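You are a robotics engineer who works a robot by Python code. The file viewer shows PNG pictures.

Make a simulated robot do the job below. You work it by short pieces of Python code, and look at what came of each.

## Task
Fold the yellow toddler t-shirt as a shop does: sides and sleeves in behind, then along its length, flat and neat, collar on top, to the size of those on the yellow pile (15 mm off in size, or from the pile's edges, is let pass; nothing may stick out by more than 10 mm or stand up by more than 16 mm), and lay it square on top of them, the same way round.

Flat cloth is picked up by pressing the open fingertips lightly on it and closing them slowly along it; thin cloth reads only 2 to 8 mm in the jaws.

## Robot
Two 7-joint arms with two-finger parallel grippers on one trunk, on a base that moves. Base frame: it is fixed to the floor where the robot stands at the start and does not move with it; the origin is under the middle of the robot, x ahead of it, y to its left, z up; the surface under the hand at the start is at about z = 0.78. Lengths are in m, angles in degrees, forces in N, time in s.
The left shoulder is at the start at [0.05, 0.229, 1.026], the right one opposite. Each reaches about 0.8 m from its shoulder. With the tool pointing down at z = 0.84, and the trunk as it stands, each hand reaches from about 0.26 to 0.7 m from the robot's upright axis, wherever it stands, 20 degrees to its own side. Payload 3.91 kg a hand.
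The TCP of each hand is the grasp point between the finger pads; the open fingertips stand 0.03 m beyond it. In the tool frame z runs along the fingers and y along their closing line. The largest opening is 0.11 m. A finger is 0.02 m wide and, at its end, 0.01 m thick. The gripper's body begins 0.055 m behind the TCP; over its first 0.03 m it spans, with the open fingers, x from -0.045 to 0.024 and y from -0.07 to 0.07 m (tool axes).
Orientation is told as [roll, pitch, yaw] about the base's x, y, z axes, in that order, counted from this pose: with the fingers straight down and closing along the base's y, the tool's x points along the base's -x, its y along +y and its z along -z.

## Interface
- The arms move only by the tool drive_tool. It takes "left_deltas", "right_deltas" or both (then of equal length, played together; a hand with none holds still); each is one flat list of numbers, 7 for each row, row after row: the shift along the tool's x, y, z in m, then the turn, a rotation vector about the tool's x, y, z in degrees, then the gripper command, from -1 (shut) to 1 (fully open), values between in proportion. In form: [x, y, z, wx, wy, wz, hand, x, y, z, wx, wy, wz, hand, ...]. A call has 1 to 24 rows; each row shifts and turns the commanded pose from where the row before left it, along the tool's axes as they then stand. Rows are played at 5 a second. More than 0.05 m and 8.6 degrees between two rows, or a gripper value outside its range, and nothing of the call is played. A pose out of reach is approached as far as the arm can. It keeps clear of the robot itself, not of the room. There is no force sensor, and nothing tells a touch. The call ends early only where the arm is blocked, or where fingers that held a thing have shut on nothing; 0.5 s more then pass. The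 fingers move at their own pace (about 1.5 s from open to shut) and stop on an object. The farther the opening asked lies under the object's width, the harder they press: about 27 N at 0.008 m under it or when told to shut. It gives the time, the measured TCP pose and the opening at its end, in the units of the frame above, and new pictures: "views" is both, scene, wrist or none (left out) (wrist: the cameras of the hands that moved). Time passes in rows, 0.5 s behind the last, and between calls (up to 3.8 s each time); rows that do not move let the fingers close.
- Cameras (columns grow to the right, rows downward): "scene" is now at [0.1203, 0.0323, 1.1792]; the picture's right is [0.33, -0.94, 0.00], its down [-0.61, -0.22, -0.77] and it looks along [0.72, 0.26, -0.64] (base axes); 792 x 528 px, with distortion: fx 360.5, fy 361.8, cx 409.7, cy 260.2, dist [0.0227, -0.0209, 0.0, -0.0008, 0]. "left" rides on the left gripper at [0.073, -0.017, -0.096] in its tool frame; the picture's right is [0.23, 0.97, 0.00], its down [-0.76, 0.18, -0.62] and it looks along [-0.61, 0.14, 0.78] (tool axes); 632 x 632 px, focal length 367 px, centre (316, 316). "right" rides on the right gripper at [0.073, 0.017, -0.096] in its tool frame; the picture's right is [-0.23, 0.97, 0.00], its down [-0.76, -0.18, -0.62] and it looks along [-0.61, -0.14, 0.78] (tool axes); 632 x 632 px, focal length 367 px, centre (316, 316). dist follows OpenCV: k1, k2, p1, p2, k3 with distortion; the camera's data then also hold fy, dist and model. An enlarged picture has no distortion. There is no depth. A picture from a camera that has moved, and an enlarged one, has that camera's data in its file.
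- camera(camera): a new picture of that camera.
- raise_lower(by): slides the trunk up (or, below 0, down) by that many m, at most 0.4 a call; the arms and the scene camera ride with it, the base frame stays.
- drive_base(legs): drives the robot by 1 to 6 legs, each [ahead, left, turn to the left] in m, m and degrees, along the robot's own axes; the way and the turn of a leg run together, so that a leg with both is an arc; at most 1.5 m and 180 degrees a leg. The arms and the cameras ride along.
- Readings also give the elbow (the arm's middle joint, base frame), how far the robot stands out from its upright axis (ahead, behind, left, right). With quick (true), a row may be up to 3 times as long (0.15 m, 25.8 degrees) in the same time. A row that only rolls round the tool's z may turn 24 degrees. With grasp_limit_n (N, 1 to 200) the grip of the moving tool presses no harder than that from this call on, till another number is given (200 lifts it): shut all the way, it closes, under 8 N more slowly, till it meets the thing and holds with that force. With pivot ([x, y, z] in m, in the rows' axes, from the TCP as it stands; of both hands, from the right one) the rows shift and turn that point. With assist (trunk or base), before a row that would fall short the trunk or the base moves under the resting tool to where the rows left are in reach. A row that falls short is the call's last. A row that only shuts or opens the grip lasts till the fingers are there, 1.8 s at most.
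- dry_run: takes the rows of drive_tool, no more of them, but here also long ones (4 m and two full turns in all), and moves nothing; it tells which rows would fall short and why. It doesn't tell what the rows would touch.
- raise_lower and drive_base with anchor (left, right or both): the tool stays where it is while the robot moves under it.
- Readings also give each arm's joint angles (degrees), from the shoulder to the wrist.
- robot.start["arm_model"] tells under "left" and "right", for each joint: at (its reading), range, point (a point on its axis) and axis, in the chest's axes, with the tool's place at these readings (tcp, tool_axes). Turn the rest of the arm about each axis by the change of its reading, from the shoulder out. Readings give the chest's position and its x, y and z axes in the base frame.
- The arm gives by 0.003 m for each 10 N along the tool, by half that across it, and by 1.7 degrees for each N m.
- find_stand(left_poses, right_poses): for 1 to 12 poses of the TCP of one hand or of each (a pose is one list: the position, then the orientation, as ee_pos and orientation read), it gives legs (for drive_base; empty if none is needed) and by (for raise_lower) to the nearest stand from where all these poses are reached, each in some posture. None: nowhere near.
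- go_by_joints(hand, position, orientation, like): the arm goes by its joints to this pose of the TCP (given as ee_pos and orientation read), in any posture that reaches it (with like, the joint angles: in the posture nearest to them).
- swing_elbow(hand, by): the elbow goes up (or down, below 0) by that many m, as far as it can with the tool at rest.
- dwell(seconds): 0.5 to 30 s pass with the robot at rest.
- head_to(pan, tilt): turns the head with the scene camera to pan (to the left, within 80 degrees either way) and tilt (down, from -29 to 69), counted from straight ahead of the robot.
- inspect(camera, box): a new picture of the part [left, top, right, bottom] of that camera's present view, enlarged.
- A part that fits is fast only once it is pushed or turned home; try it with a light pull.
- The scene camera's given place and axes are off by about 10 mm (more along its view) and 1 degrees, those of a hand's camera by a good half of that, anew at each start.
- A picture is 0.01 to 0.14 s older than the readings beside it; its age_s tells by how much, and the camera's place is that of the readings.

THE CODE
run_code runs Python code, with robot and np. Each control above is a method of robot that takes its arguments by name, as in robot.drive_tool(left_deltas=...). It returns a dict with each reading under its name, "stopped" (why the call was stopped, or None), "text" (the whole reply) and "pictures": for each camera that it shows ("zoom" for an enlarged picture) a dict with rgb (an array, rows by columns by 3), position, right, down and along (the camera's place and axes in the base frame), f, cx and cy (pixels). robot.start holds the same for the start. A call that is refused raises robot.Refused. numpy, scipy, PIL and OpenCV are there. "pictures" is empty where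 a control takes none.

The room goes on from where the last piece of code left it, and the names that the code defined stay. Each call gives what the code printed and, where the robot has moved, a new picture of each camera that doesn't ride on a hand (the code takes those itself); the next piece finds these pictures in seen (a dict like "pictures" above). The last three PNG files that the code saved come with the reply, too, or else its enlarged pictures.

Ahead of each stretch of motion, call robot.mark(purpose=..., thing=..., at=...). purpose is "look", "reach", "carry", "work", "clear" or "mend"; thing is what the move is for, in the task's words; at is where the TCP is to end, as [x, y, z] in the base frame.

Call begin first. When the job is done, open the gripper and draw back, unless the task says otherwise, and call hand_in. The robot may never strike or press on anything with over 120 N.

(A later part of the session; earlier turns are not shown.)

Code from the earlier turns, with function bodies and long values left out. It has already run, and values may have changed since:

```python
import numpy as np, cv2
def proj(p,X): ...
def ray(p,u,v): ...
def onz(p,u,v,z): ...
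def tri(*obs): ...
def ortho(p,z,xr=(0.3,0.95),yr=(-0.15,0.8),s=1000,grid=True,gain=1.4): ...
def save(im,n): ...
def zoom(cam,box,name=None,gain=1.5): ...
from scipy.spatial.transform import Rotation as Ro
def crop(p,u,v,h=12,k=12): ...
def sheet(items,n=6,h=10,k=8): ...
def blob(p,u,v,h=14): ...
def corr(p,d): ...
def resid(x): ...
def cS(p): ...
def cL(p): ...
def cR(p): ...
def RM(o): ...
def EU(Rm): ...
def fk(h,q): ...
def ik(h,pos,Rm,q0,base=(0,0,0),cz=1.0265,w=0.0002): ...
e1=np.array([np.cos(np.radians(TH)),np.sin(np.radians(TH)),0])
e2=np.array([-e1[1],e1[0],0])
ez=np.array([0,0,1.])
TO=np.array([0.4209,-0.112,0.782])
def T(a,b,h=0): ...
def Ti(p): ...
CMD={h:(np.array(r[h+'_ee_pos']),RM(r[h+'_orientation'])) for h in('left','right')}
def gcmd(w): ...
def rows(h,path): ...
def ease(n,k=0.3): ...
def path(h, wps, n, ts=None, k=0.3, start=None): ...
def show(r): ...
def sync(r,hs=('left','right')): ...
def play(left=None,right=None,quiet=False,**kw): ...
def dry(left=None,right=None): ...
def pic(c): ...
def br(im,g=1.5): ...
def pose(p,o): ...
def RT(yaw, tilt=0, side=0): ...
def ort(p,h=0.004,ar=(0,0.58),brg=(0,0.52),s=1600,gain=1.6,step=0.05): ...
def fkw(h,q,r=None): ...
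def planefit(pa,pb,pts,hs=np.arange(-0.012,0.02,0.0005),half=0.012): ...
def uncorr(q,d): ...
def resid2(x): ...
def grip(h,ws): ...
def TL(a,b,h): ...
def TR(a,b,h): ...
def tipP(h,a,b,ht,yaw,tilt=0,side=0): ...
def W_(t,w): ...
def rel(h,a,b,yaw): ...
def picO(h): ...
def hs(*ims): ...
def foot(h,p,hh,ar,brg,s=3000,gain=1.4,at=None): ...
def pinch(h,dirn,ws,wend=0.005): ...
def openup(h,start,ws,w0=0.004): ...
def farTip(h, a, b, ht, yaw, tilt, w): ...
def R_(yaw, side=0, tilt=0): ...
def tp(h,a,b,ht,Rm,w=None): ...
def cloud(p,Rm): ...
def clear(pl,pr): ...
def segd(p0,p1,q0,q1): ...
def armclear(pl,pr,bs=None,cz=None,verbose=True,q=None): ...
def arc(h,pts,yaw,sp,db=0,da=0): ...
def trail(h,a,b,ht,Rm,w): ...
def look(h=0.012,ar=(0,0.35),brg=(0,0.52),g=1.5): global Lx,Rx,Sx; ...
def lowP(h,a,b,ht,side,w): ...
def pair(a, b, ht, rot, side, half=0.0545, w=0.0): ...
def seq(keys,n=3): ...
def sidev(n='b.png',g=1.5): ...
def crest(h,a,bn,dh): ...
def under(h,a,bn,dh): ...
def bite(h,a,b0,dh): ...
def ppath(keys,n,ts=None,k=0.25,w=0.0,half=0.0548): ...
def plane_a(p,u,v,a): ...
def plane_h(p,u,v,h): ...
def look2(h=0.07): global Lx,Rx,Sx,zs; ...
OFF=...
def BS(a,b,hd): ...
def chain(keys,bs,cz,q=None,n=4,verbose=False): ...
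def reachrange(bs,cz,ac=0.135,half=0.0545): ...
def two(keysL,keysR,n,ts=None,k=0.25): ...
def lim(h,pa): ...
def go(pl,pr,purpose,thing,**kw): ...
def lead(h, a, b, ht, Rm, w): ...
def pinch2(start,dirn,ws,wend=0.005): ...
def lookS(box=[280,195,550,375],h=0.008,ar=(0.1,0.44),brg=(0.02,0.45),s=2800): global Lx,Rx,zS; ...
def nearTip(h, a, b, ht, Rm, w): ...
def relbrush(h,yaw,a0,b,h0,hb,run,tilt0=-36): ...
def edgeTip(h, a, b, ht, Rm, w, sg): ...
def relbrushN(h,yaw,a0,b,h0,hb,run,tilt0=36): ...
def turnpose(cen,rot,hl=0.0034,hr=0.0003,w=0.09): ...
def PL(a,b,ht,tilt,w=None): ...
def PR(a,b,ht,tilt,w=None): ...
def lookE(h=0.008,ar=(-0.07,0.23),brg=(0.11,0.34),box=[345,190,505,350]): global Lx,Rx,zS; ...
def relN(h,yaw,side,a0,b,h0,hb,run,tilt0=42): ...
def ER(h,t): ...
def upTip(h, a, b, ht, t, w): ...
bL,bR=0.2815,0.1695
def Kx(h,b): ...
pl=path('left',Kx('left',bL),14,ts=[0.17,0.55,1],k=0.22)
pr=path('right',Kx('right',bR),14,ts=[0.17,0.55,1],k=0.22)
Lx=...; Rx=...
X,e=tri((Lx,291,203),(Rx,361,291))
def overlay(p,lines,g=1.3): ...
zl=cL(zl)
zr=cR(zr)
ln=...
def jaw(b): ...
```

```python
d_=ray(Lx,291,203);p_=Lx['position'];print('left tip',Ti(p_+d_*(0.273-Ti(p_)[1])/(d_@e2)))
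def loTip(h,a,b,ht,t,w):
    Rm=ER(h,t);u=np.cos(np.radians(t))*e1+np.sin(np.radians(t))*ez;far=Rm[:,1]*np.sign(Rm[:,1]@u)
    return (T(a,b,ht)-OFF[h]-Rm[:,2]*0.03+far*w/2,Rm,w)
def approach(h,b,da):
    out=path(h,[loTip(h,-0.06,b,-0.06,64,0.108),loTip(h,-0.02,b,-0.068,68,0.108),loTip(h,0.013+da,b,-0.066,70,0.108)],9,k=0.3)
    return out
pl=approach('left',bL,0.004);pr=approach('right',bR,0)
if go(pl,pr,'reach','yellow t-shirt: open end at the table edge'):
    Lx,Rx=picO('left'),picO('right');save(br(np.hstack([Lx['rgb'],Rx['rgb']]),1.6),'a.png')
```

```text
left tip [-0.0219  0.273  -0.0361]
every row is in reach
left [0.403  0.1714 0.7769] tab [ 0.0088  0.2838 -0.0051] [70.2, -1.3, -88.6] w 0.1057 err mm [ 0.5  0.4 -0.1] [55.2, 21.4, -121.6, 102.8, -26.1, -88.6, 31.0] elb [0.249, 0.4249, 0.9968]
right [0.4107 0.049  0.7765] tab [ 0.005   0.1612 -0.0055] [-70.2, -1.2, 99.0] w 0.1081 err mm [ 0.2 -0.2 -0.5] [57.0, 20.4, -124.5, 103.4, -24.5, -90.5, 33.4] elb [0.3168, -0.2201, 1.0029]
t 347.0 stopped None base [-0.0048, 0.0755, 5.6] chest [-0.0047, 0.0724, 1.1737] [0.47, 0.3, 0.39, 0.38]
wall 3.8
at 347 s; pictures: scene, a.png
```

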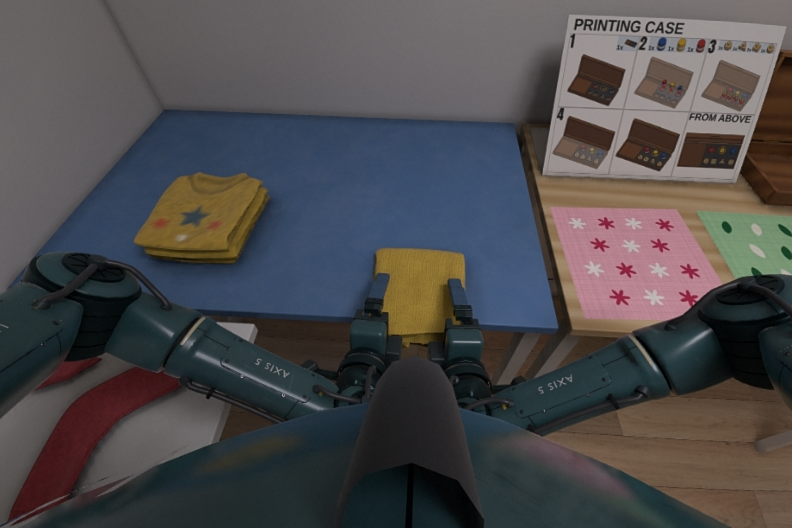

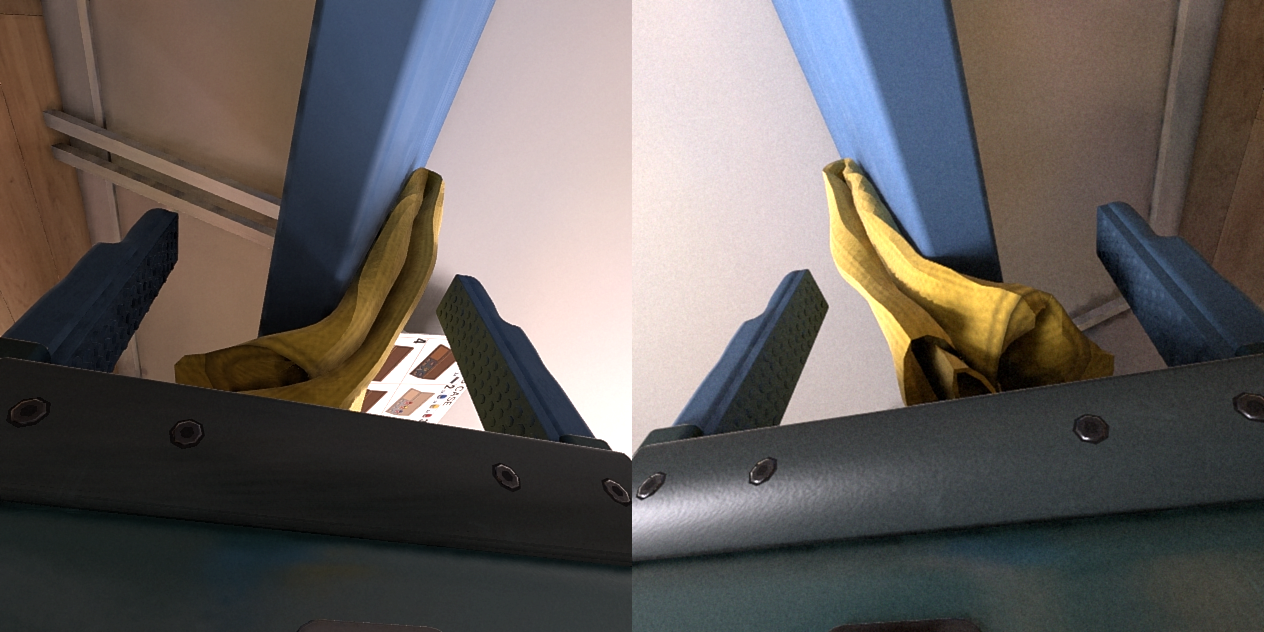

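```python
def closearc(h,b,K):
    out=path(h,[loTip(h,a,b,ht,70,w) for a,ht,w in K],12,ts=[0.17,0.36,0.56,0.8,1],k=0.2)
    a,ht,_=K[-1]
    for w in(0.015,0.010,0.005,0,0):
        p,Rm,_w=loTip(h,a,b,ht,70,max(w,0.009));out.append((p,Rm,w))
    return out
pl=closearc('left',bL,[(0.016,-0.053,0.098),(0.003,-0.042,0.083),(-0.008,-0.029,0.066),(-0.009,-0.010,0.042),(-0.001,0.005,0.021)])
pr=closearc('right',bR,[(0.011,-0.054,0.098),(0.0,-0.042,0.083),(-0.009,-0.028,0.066),(-0.009,-0.010,0.042),(-0.001,0.004,0.021)])
if go(pl,pr,'reach','yellow t-shirt: clamp all layers at both shoulders'):
    lookE(ar=(-0.1,0.2),box=[345,200,505,370]);sidev()
```

```text
every row is in reach
left [0.3673 0.168  0.8011] tab [-0.027   0.2838  0.0191] [70.1, -1.3, -88.3] w 0.0084 err mm [-0.5  0.3 -0.4] [54.1, 22.8, -121.6, 111.4, -27.7, -95.8, 27.5] elb [0.2431, 0.431, 0.9929]
right [0.3796 0.0461 0.8005] tab [-0.0262  0.1613  0.0185] [-70.1, -1.3, 99.1] w 0.008 err mm [-0.1 -0.2  0. ] [54.4, 23.1, -121.9, 111.5, -27.6, -95.7, 27.9] elb [0.307, -0.2341, 0.9948]
t 355.9 stopped None base [-0.0048, 0.0755, 5.6] chest [-0.0048, 0.0724, 1.1735] [0.41, 0.3, 0.4, 0.4]
wall 160.6
at 357 s; pictures: scene, a.png, c.png, b.png
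```

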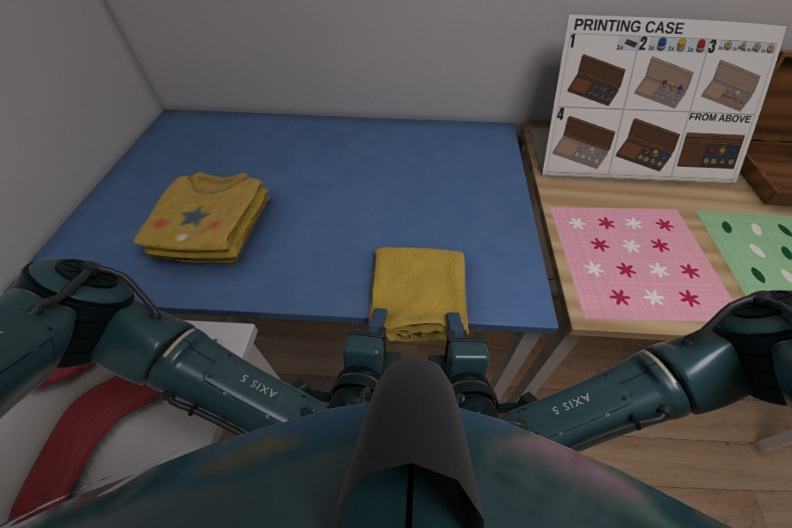

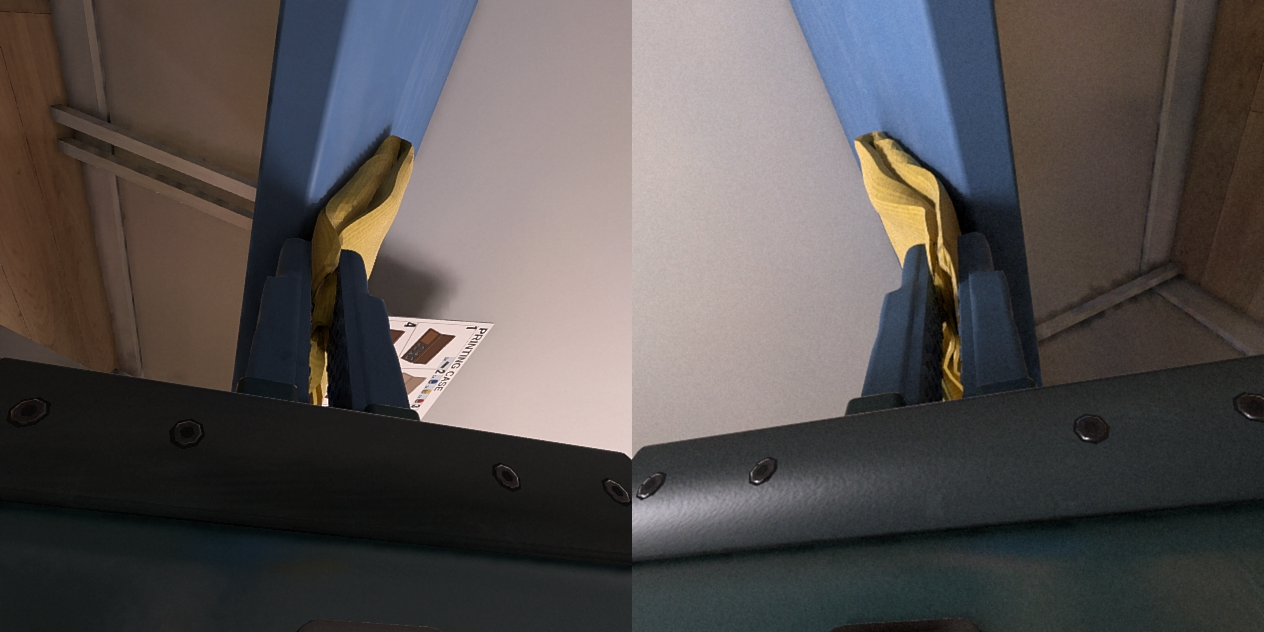

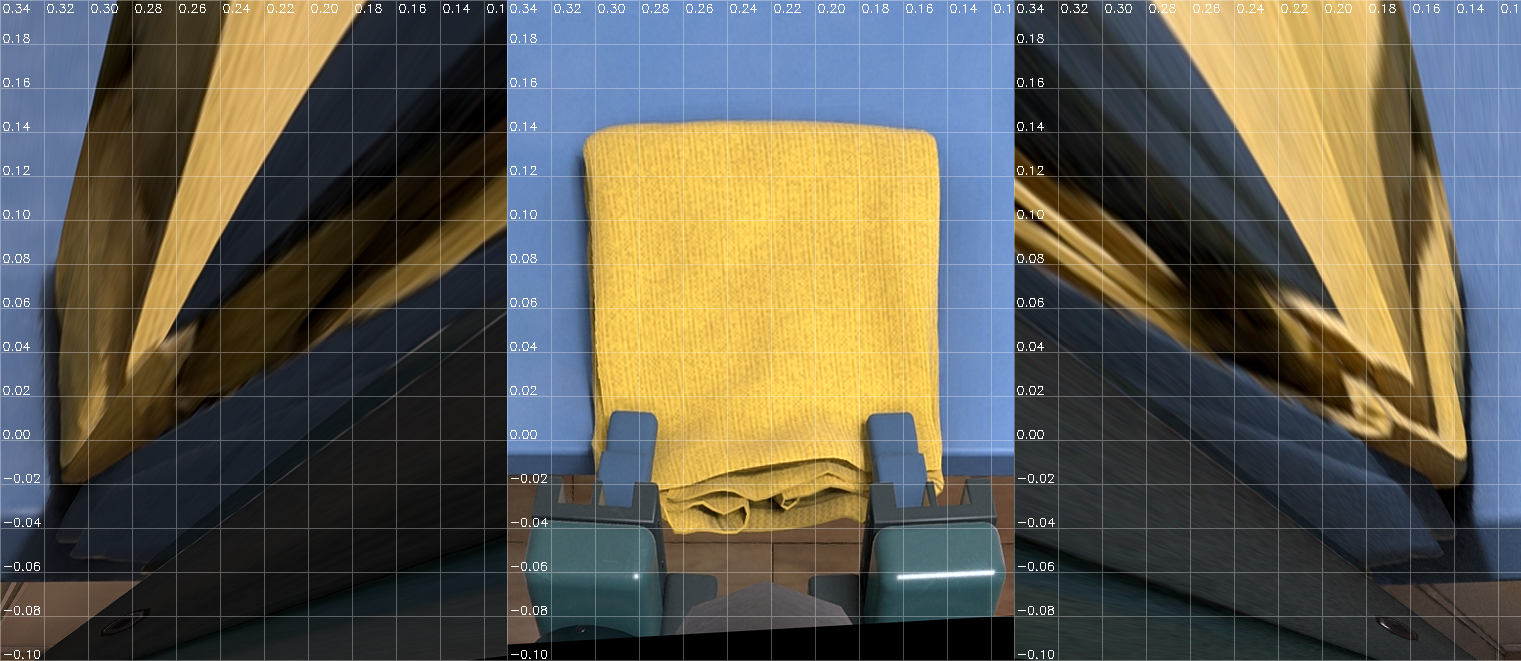

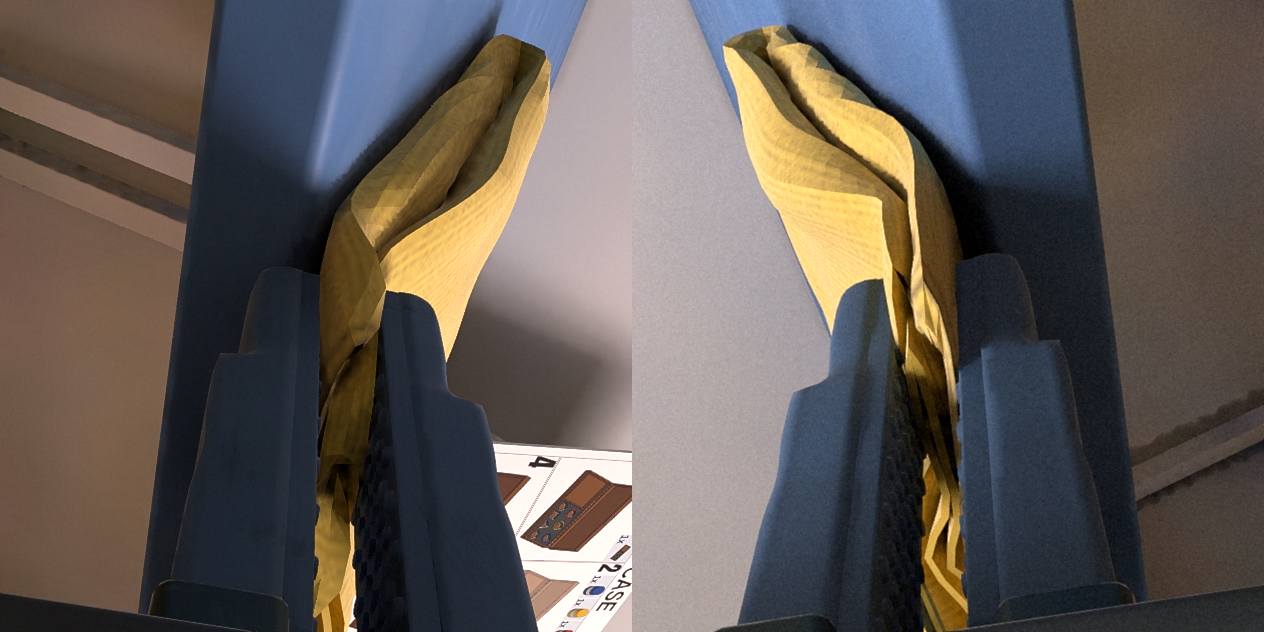

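```python
def PP(a,b,ht,t,rot=0,half=0.056,w=0.0,da=0,dh=0):
    Z_=Ro.from_euler('z',rot,degrees=True).as_matrix();out=[]
    for h,sg in(('left',1),('right',-1)):
        Rm=Z_@ER(h,t);out.append((T(a,b,ht)+sg*(half*(Z_@e2)+da/2*(Z_@e1)+dh/2*ez)-OFF[h]-Rm[:,2]*0.03,Rm,w))
    return out
def PPpath(keys,n,ts=None,k=0.25,**kw):
    P_=[PP(*kk,**kw) for kk in keys]
    if ts is None:
        c=Ti((CMD['left'][0]+OFF['left']+CMD['right'][0]+OFF['right'])/2+0.015*(CMD['left'][1][:,2]+CMD['right'][1][:,2]))
        K=np.array([c]+[kk[:3] for kk in keys]);dd=np.linalg.norm(np.diff(K,axis=0),axis=1);ts=np.cumsum(dd)/dd.sum()
    return path('left',[p[0] for p in P_],n,ts=ts,k=k),path('right',[p[1] for p in P_],n,ts=ts,k=k)
pl,pr=PPpath([(0.002,0.2255,0.035,58),(0.02,0.2255,0.09,33),(0.045,0.2255,0.16,10),(0.06,0.2255,0.225,0)],14,ts=[0.17,0.48,0.78,1],k=0.22)
if go(pl,pr,'carry','yellow t-shirt to the yellow pile'):
    Lx,Rx=picO('left'),picO('right');save(br(np.hstack([Lx['rgb'],Rx['rgb']]),1.3),'a.png');zS=cS(zoom('scene',[320,130,530,340],'b.png',1.7))
```

```text
every row is in reach
left [0.4547 0.1759 1.0369] tab [0.0607 0.2834 0.2549] [0.1, -4.2, -84.7] w 0.0077 err mm [-0.2 -0.1 -0. ] [87.5, 24.3, -77.1, 93.1, 89.8, -98.1, -21.6] elb [0.302, 0.4419, 1.1651]
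right [0.4667 0.0542 1.0367] tab [0.0612 0.1612 0.2547] [-0.1, -4.2, 95.4] w 0.008 err mm [-0.2 -0.3 -0.2] [88.8, 25.1, -78.7, 93.4, 91.0, -96.9, -21.6] elb [0.365, -0.237, 1.1701]
t 365.0 stopped None base [-0.0048, 0.0755, 5.6] chest [-0.0048, 0.0725, 1.1727] [0.52, 0.3, 0.4, 0.4]
wall 99.1
at 366 s; pictures: scene, a.png, b.png
```

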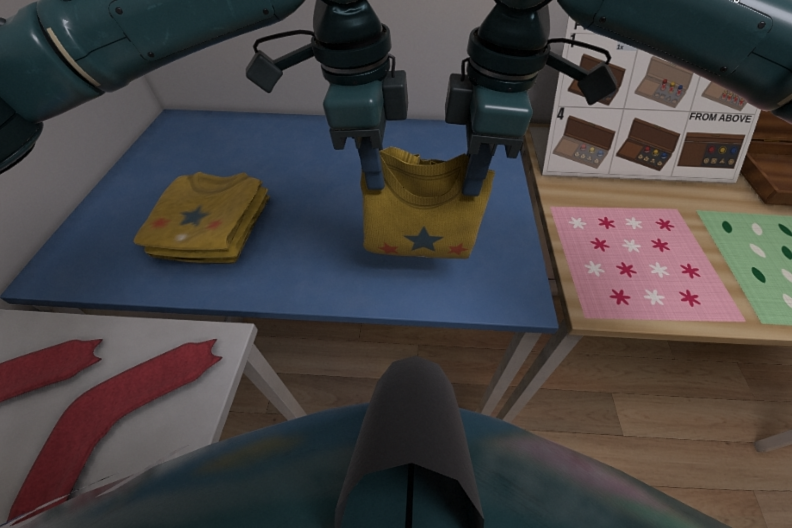

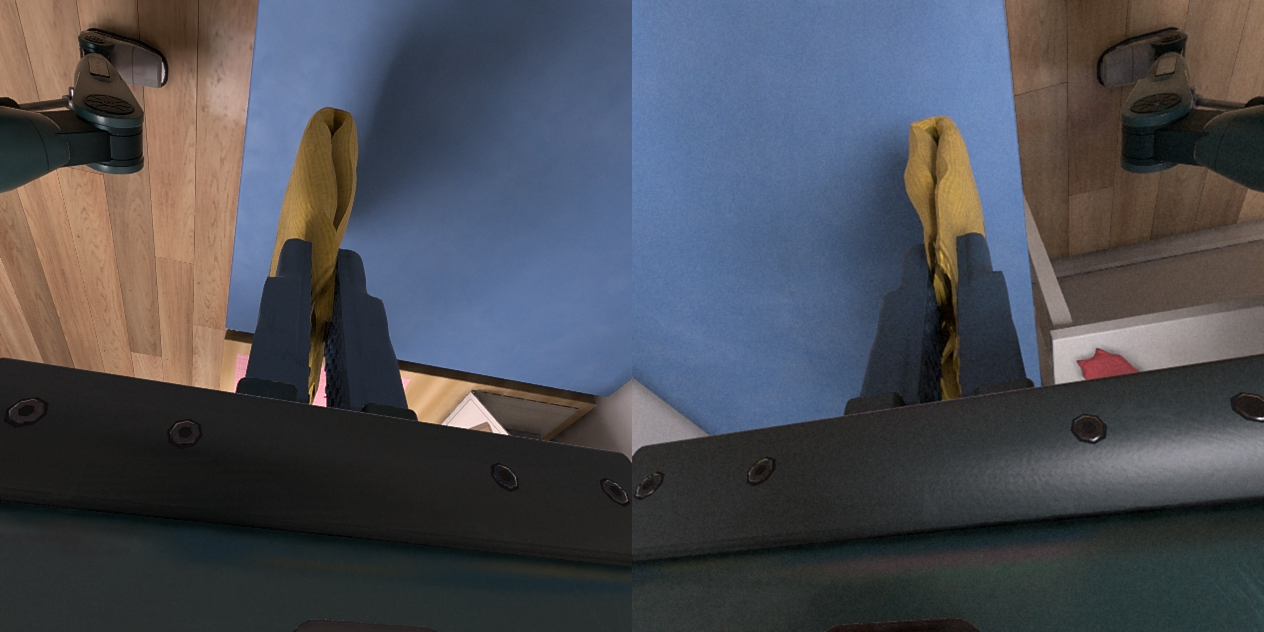

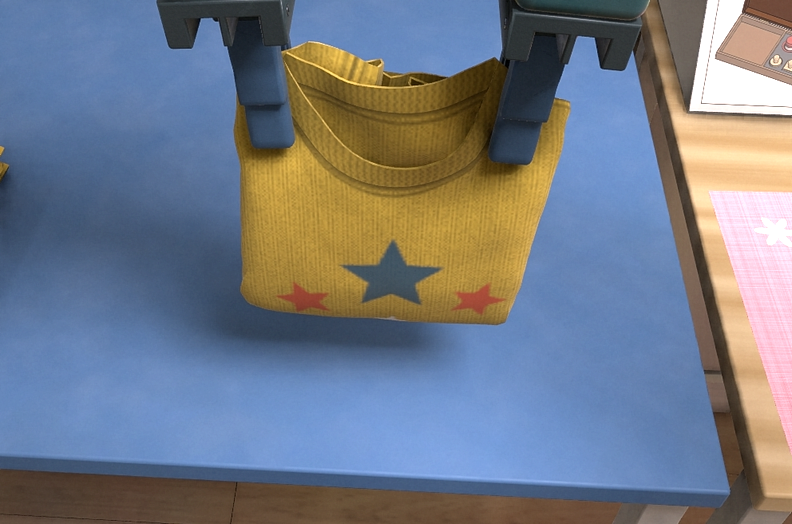

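```python
def ortV(p,a,hr,brg,s=3500,gain=1.6,step=0.01):
    Hs=np.arange(hr[1],hr[0],-1/s);Bs=np.arange(brg[1],brg[0],-1/s);Bm,Hm=np.meshgrid(Bs,Hs)
    Wd=TO+a*e1+Bm[...,None]*e2+Hm[...,None]*ez;uv=proj(p,Wd).astype(np.float32)
    im=br(cv2.remap(p['rgb'],uv[...,0],uv[...,1],cv2.INTER_CUBIC),gain);ov=im.copy()
    for x in np.arange(np.ceil(hr[0]/step)*step,hr[1],step):
        r_=int(round((hr[1]-x)*s));cv2.line(ov,(0,r_),(im.shape[1],r_),(255,255,255),1)
        for i_ in(im,ov):cv2.putText(i_,'%.2f'%x,(2,r_-2),0,0.4,(255,255,255),1)
    for x in np.arange(np.ceil(brg[0]/step)*step,brg[1],step):
        c=int(round((brg[1]-x)*s));cv2.line(ov,(c,0),(c,im.shape[0]),(255,255,255),1)
        for i_ in(im,ov):cv2.putText(i_,'%.2f'%x,(c+1,12),0,0.35,(255,255,255),1)
    return cv2.addWeighted(im,0.75,ov,0.25,0)
save(ortV(zS,0.056,(0.06,0.31),(0.11,0.34)),'a.png')
for nm,p,u,v in(('L nose',Lx,331,109),('R nose',Rx,302,118)):
    d_=ray(p,u,v);p_=p['position']
    for b in((0.298,0.303) if nm[0]=='L' else (0.145,0.15)): print(nm,Ti(p_+d_*(b-Ti(p_)[1])/(d_@e2)))
```

```text
L nose [0.0625 0.298  0.0571]
L nose [0.061  0.303  0.0794]
R nose [0.0601 0.145  0.1235]
R nose [0.0617 0.15   0.103 ]
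at 366 s; pictures: a.png
```

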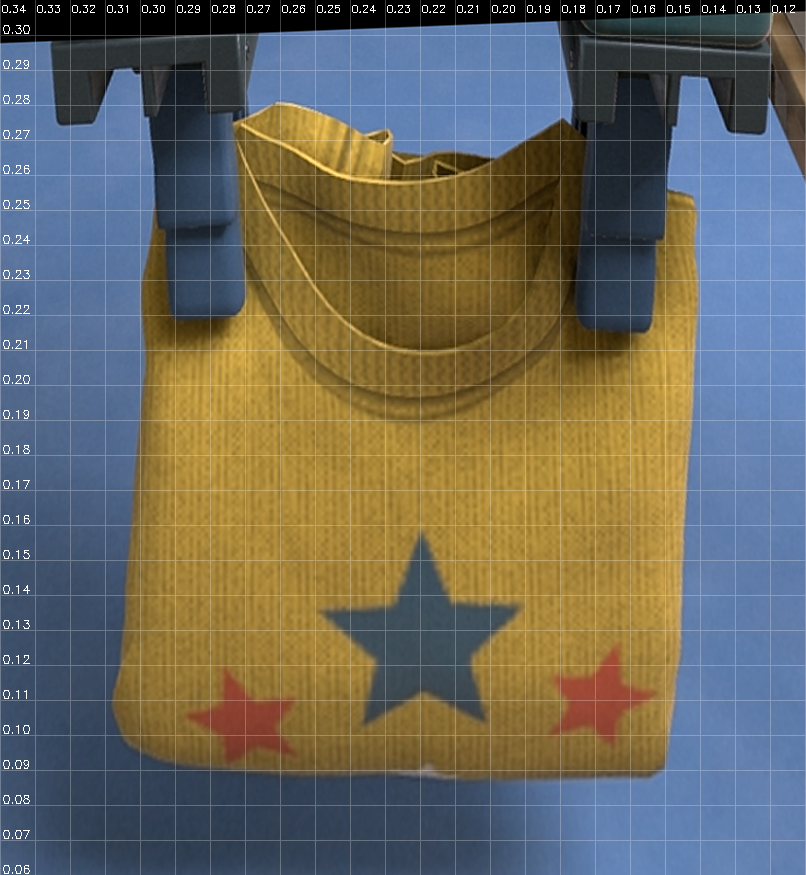

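```python
pl,pr=PPpath([(0.115,0.2255,0.195,2),(0.135,0.2255,0.152,7),(0.105,0.2255,0.115,20),(0.055,0.2255,0.068,42),(0.014,0.2255,0.03,62),(0.0,0.2255,0.0095,70)],19,ts=[0.17,0.32,0.48,0.7,0.9,1],k=0.18)
if go(pl,pr,'mend','yellow t-shirt: lay it back to lengthen the fold'):
    lookE(ar=(-0.1,0.2),box=[345,200,505,370]);sidev()
```

```text
every row is in reach
left [0.3671 0.1679 0.8011] tab [-0.0272  0.2837  0.0191] [70.0, -1.3, -88.5] w 0.008 err mm [-0.1  0.2 -0.6] [52.6, 23.6, -119.9, 111.4, -28.8, -94.8, 26.1] elb [0.2371, 0.434, 0.9902]
right [0.3786 0.0452 0.8007] tab [-0.0273  0.1605  0.0187] [-70.0, -1.3, 99.3] w 0.008 err mm [-0.5 -1.  -1. ] [52.2, 24.6, -119.5, 111.7, -29.5, -94.4, 25.8] elb [0.2989, -0.2419, 0.989]
t 370.9 stopped None base [-0.0048, 0.0755, 5.6] chest [-0.0048, 0.0725, 1.1742] [0.41, 0.3, 0.4, 0.41]
wall 88.0
at 372 s; pictures: scene, a.png, c.png, b.png
```

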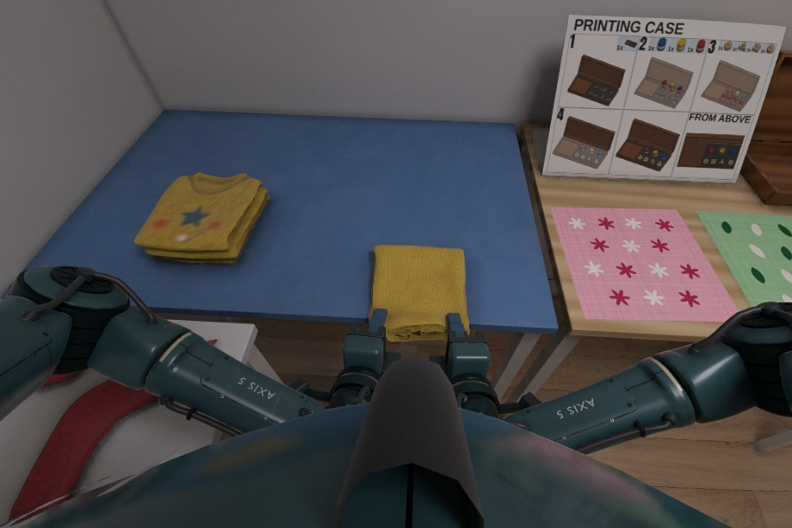

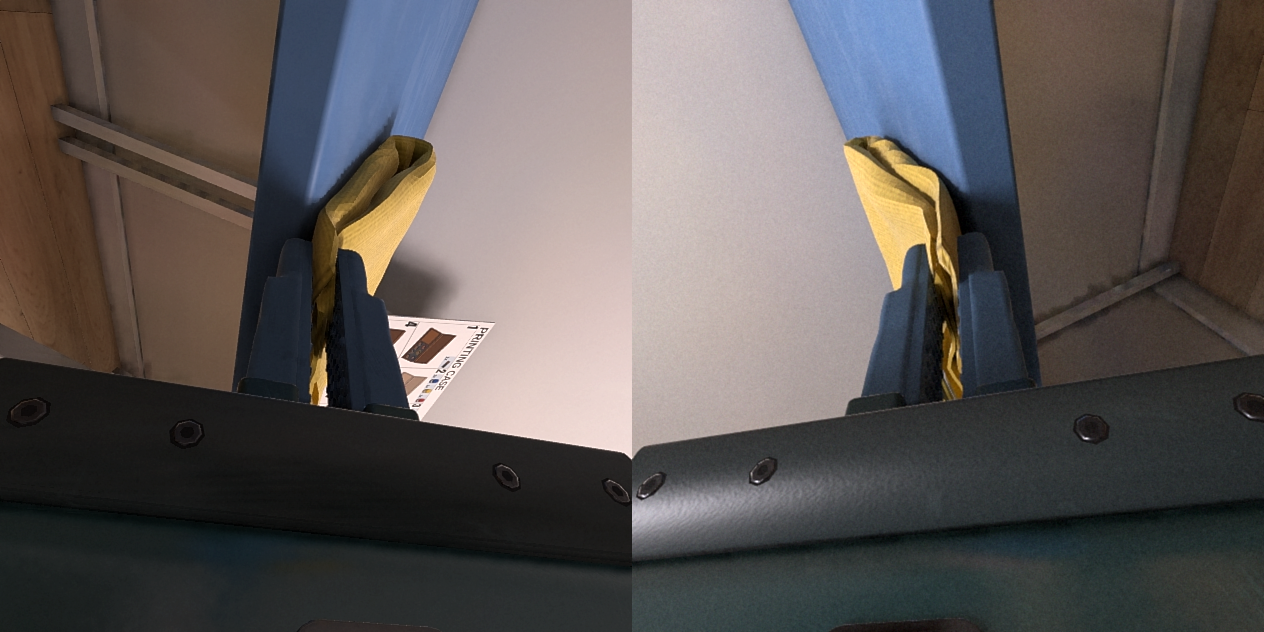

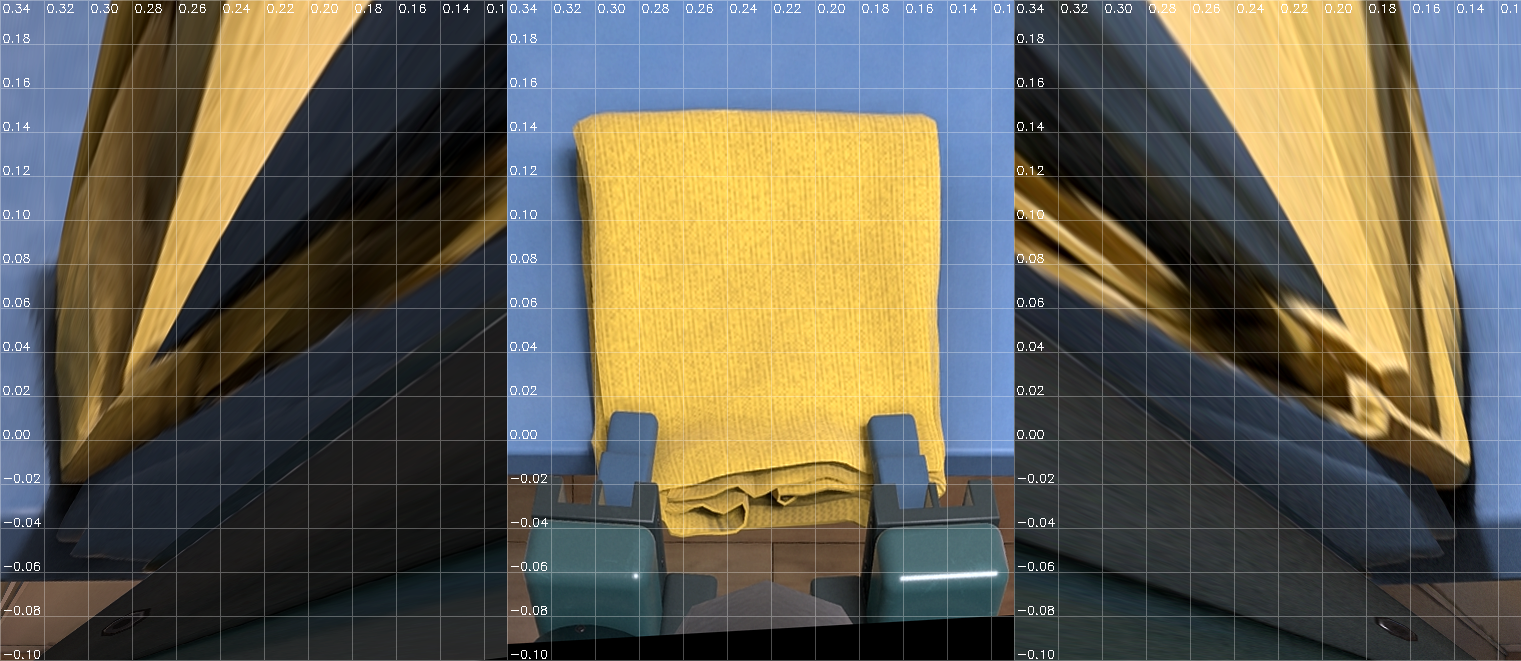

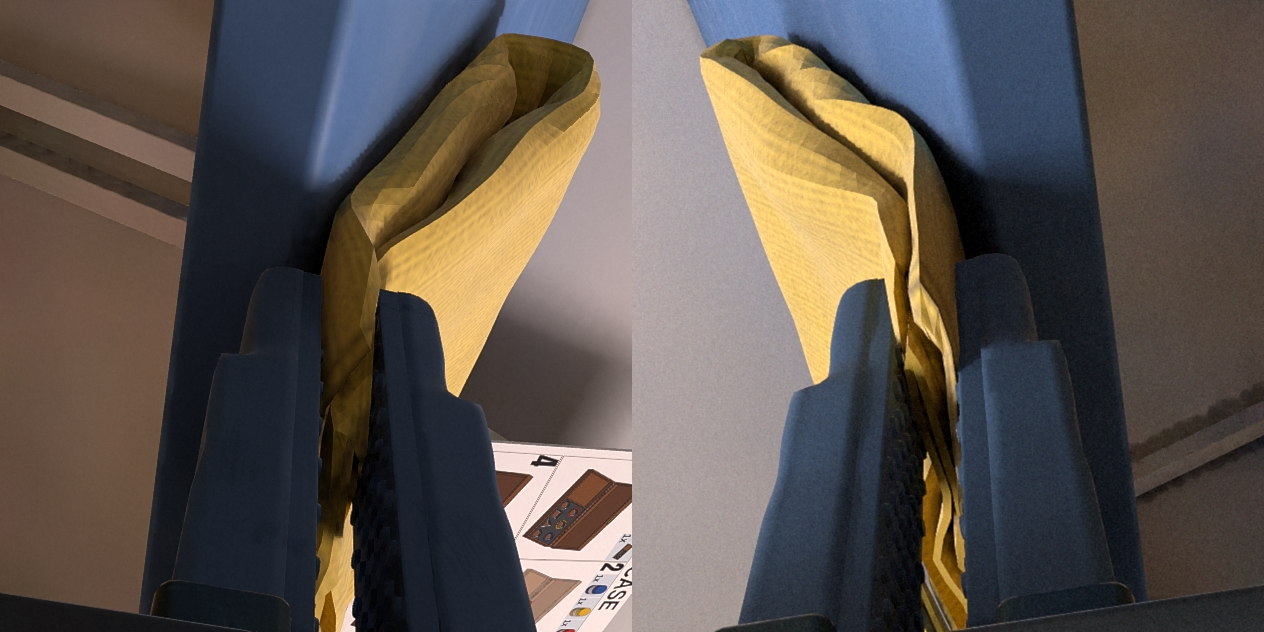

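```python
pr=[loTip('right',-0.0015,bR,0.0055,70,0.014),loTip('right',-0.002,bR,0.005,70,0.022)]
pr+=path('right',[loTip('right',-0.036,bR+0.015,0.003,70,0.026)],5,k=0.35,start=pr[-1])
print(clear([(CMD['left'][0],CMD['left'][1],0)]*len(pr),pr))
if go(None,pr,'mend','yellow t-shirt: take the collar tip'):
    zS=zoom('scene',[365,285,495,372],'a.png',1.8);z=zoom('right',[182,140,462,420],'b.png',1.5)
```

```text
[0.034 0.035 0.033 0.031 0.028 0.023 0.022]
every row is in reach
left [0.3671 0.1677 0.8014] tab [-0.0272  0.2835  0.0194] [69.9, -1.3, -88.5] w 0.008 err mm [-0.1  0.  -0.3] [52.8, 23.7, -119.8, 111.7, -28.7, -94.9, 25.8] elb [0.2371, 0.435, 0.989]
right [0.3459 0.0575 0.8073] tab [-0.0587  0.1758  0.0253] [-69.9, -1.3, 99.3] w 0.0252 err mm [-0.4 -0.7 -0.2] [47.8, 22.6, -118.0, 114.5, -32.4, -99.5, 21.8] elb [0.2861, -0.2329, 0.969]
t 374.2 stopped None base [-0.0048, 0.0755, 5.6] chest [-0.0048, 0.0726, 1.1728] [0.41, 0.3, 0.4, 0.39]
wall 32.3
at 374 s; pictures: scene, a.png, b.png
```

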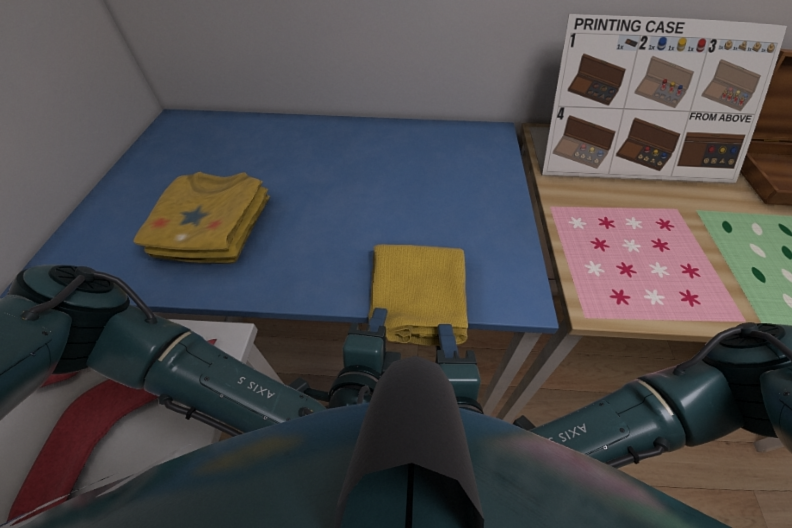

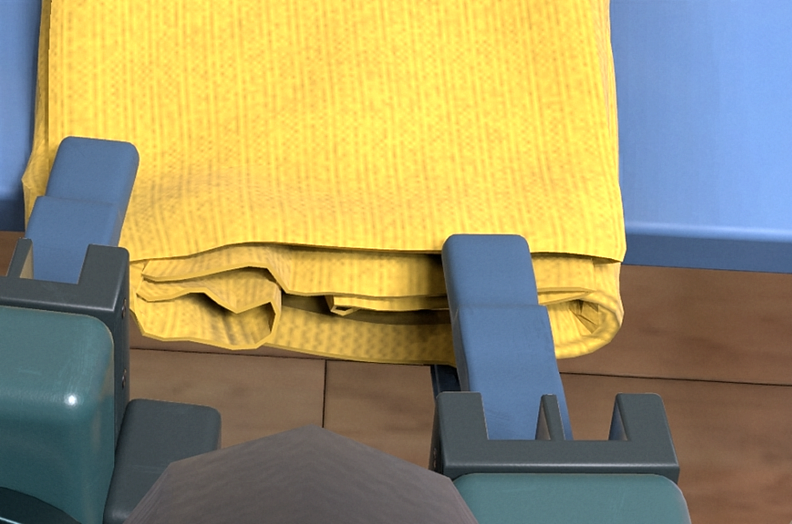

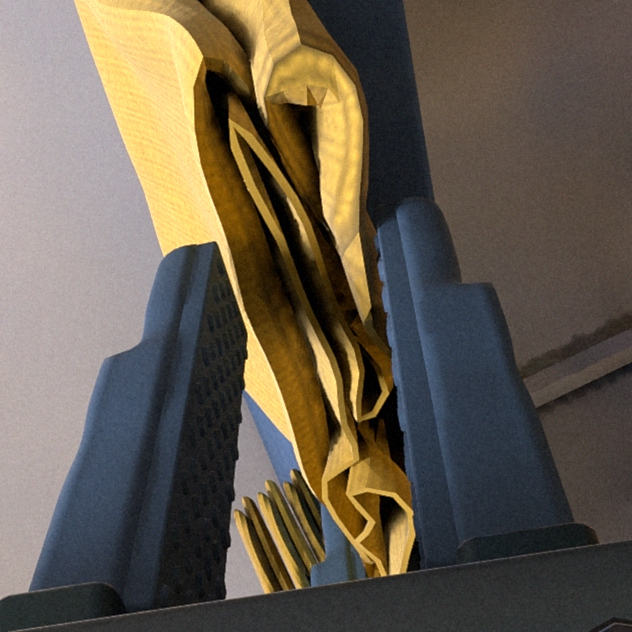

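```python
pr=[]
for w in(0.018,0.011,0.005,0,0):
    p,Rm,_w=loTip('right',-0.037,bR+0.015,0.003,70,max(w,0.003));pr.append((p,Rm,w))
if go(None,pr,'mend','yellow t-shirt: take the collar tip'):
    zS=zoom('scene',[365,285,495,372],'a.png',1.8);z=zoom('right',[182,140,462,420],'b.png',1.5)
```

```text
every row is in reach
left [0.3671 0.1678 0.8014] tab [-0.0272  0.2836  0.0194] [69.9, -1.3, -88.5] w 0.008 err mm [-0.1  0.1 -0.3] [52.8, 23.7, -119.8, 111.7, -28.7, -94.9, 25.8] elb [0.2371, 0.435, 0.989]
right [0.3408 0.0569 0.7965] tab [-0.0638  0.1757  0.0145] [-70.0, -1.3, 99.3] w 0.0024 err mm [-0.6 -0.8 -0.1] [46.4, 22.1, -118.7, 112.7, -33.6, -99.3, 22.9] elb [0.2821, -0.231, 0.963]
t 375.3 stopped None base [-0.0048, 0.0755, 5.6] chest [-0.0049, 0.0726, 1.1729] [0.41, 0.3, 0.4, 0.39]
wall 18.7
at 375 s; pictures: scene, a.png, b.png
```

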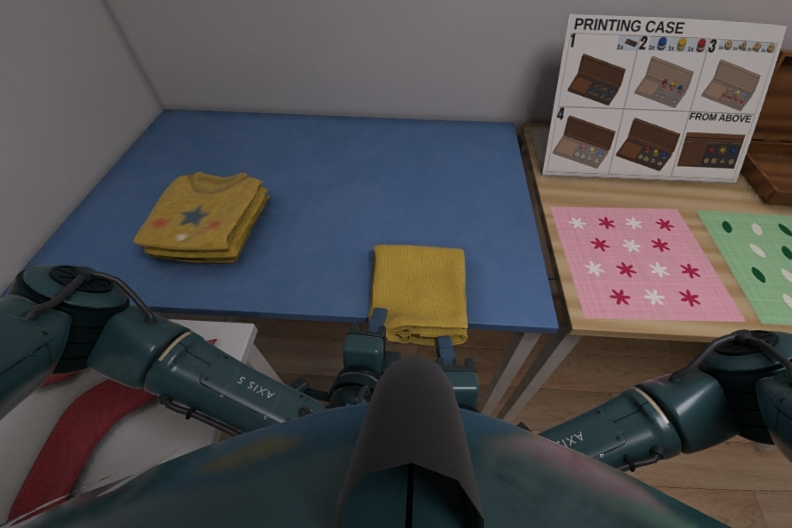

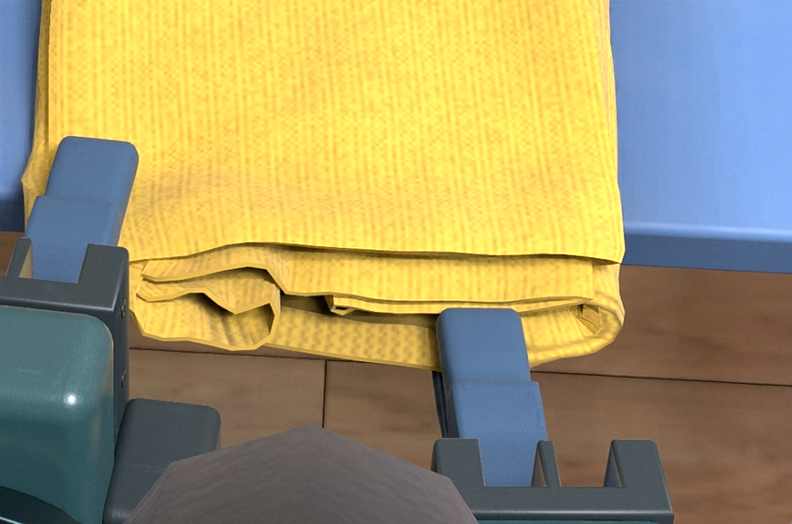

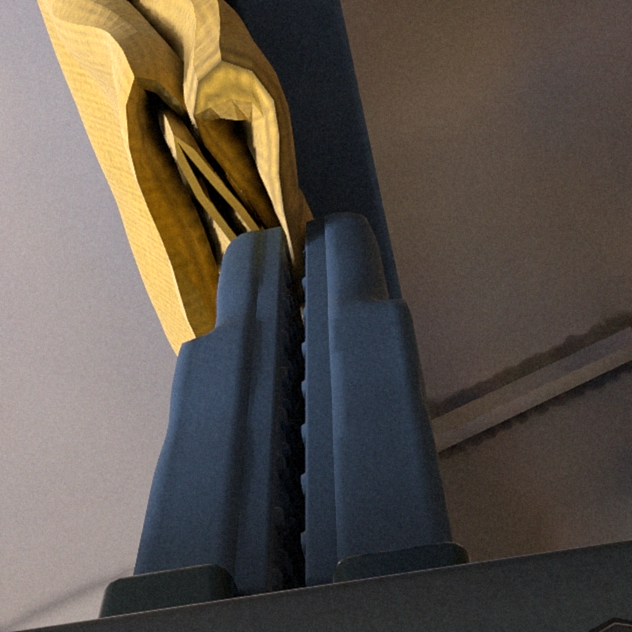

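```python
pl=[loTip('left',-0.004,bL,0.002,70,0.018),loTip('left',-0.011,bL,-0.007,69,0.034),loTip('left',-0.025,bL,-0.014,67,0.048)]
K=[tp('left',-0.066,0.288,0.02,RT(-90,58,-4),0.06),tp('left',-0.045,0.305,0.085,RT(-104,44,-4),0.07),tp('left',0.04,0.275,0.095,RT(-142,22,-2),0.085),tp('left',0.108,0.223,0.05,R_(-180,0,0),0.095)]
pl+=path('left',K,19,ts=[0.15,0.36,0.68,1],k=0.14,start=pl[-1])
print(clear(pl,[(CMD['right'][0],CMD['right'][1],0)]*len(pl)))
if go(pl,None,'mend','yellow t-shirt: shift the length fold'):
    lookE(ar=(-0.08,0.2),box=[345,200,505,370]);save(foot('left',Lx,0.018,(-0.06,0.2),(0.12,0.33),s=3000),'b.png')
```

```text
[0.024 0.024 0.026 0.025 0.025 0.029 0.028 0.034 0.044 0.053 0.058 0.064 0.068 0.076 0.086 0.099 0.112 0.125 0.138 0.151 0.157 0.158]
every row is in reach
left [0.5078 0.1196 0.8613] tab [0.1083 0.2224 0.0793] [-0.1, -0.2, -174.7] w 0.0945 err mm [-0.6 -0.6 -0.7] [81.3, 6.2, -100.1, 65.9, 86.6, -76.6, -119.4] elb [0.327, 0.3481, 1.123]
right [0.341  0.0567 0.7965] tab [-0.0637  0.1755  0.0145] [-70.0, -1.2, 99.3] w 0.0024 err mm [-0.4 -1.  -0.1] [46.4, 22.1, -118.7, 112.6, -33.6, -99.2, 22.9] elb [0.2811, -0.231, 0.964]
t 380.1 stopped None base [-0.0048, 0.0755, 5.6] chest [-0.0047, 0.0725, 1.1736] [0.62, 0.3, 0.31, 0.39]
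wall 63.3
at 380 s; pictures: scene, a.png, c.png, b.png
```

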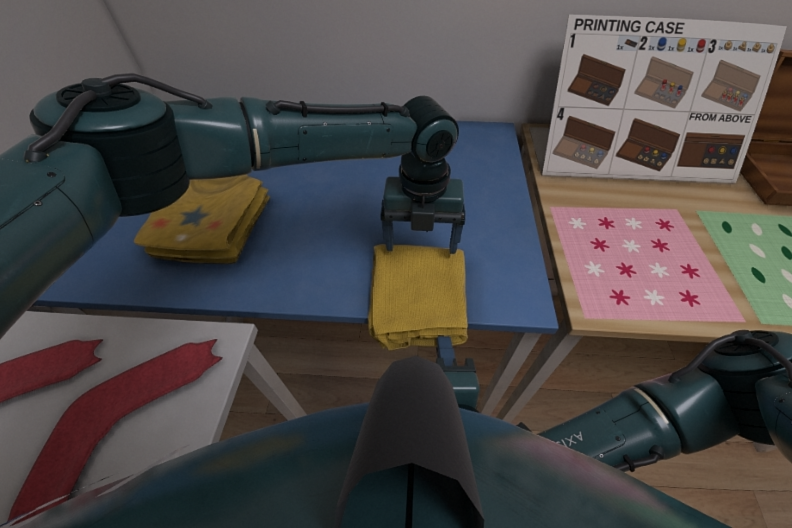

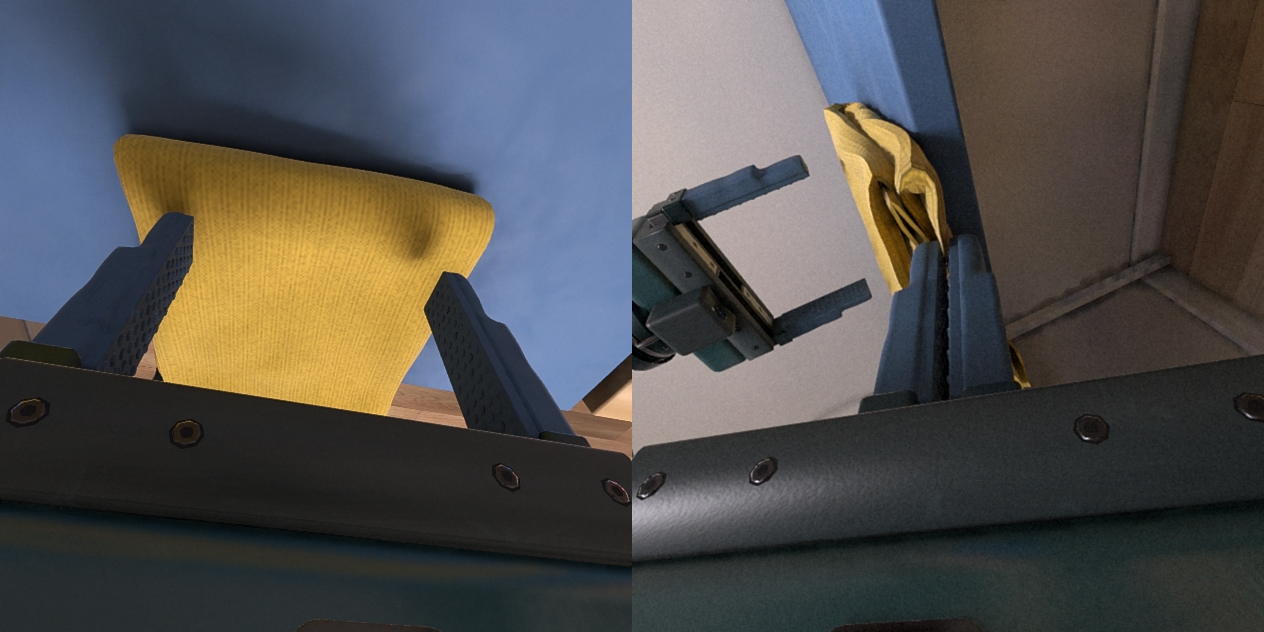

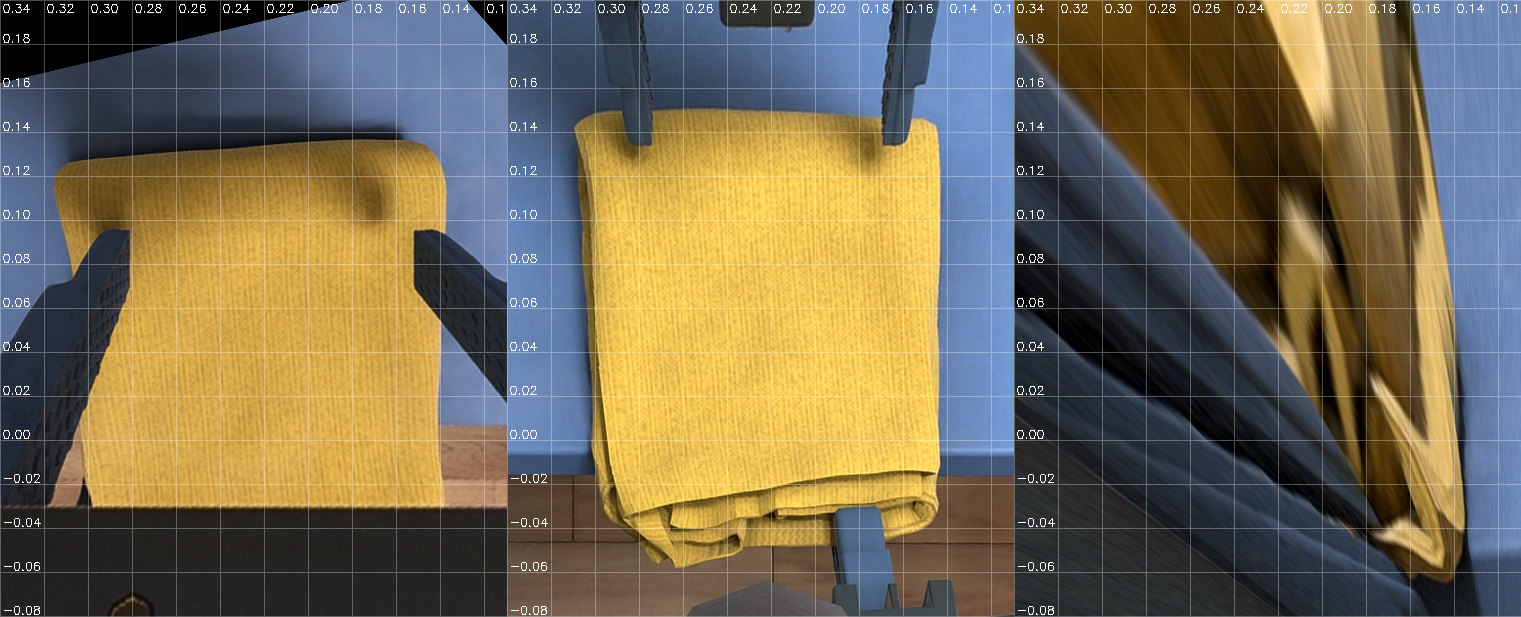

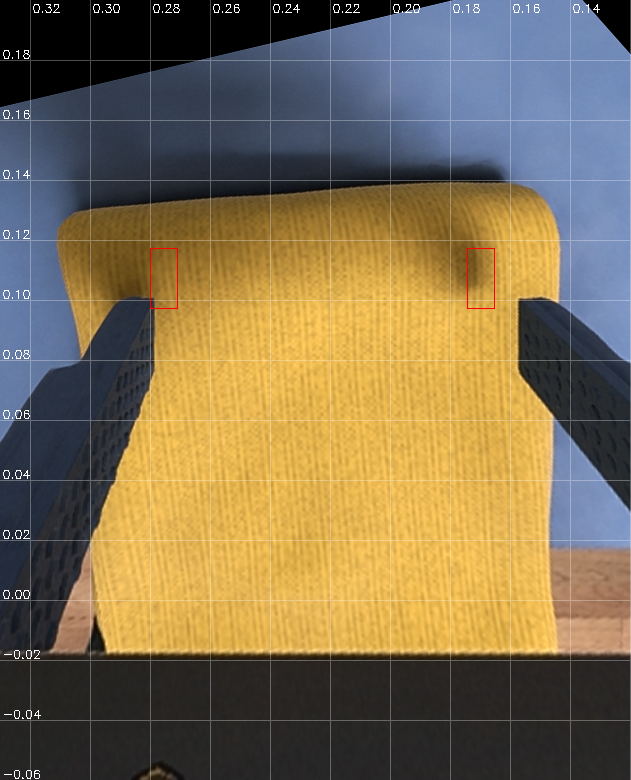

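```python
RD=R_(-180,0,0)
pl=path('left',[tp('left',0.098,0.224,0.03,RD,0.098),tp('left',0.097,0.224,0.0112,RD,0.098)],5,k=0.35)
pl+=path('left',[tp('left',0.123,0.224,0.0103,RD,0.098)],6,k=0.3,start=pl[-1])
if go(pl,None,'mend','yellow t-shirt: shift the length fold'):
    lookE(ar=(-0.08,0.2),box=[345,200,505,370]);z=zoom('right',[160,80,420,340],'b.png',1.5)
```

```text
every row is in reach
left [0.5221 0.1222 0.8225] tab [0.1228 0.2236 0.0405] [-0.1, -0.3, -174.8] w 0.0976 err mm [-1.2 -0.4  0.2] [76.7, 2.8, -100.2, 56.4, 84.8, -74.0, -124.8] elb [0.3241, 0.329, 1.098]
right [0.3411 0.0569 0.7967] tab [-0.0636  0.1757  0.0147] [-70.0, -1.2, 99.3] w 0.0024 err mm [-0.3 -0.8  0.1] [46.4, 22.1, -118.7, 112.5, -33.6, -99.2, 22.9] elb [0.2811, -0.231, 0.964]
t 382.5 stopped None base [-0.0048, 0.0755, 5.6] chest [-0.0051, 0.0727, 1.1736] [0.63, 0.3, 0.3, 0.39]
wall 55.3
at 383 s; pictures: scene, a.png, c.png, b.png
```

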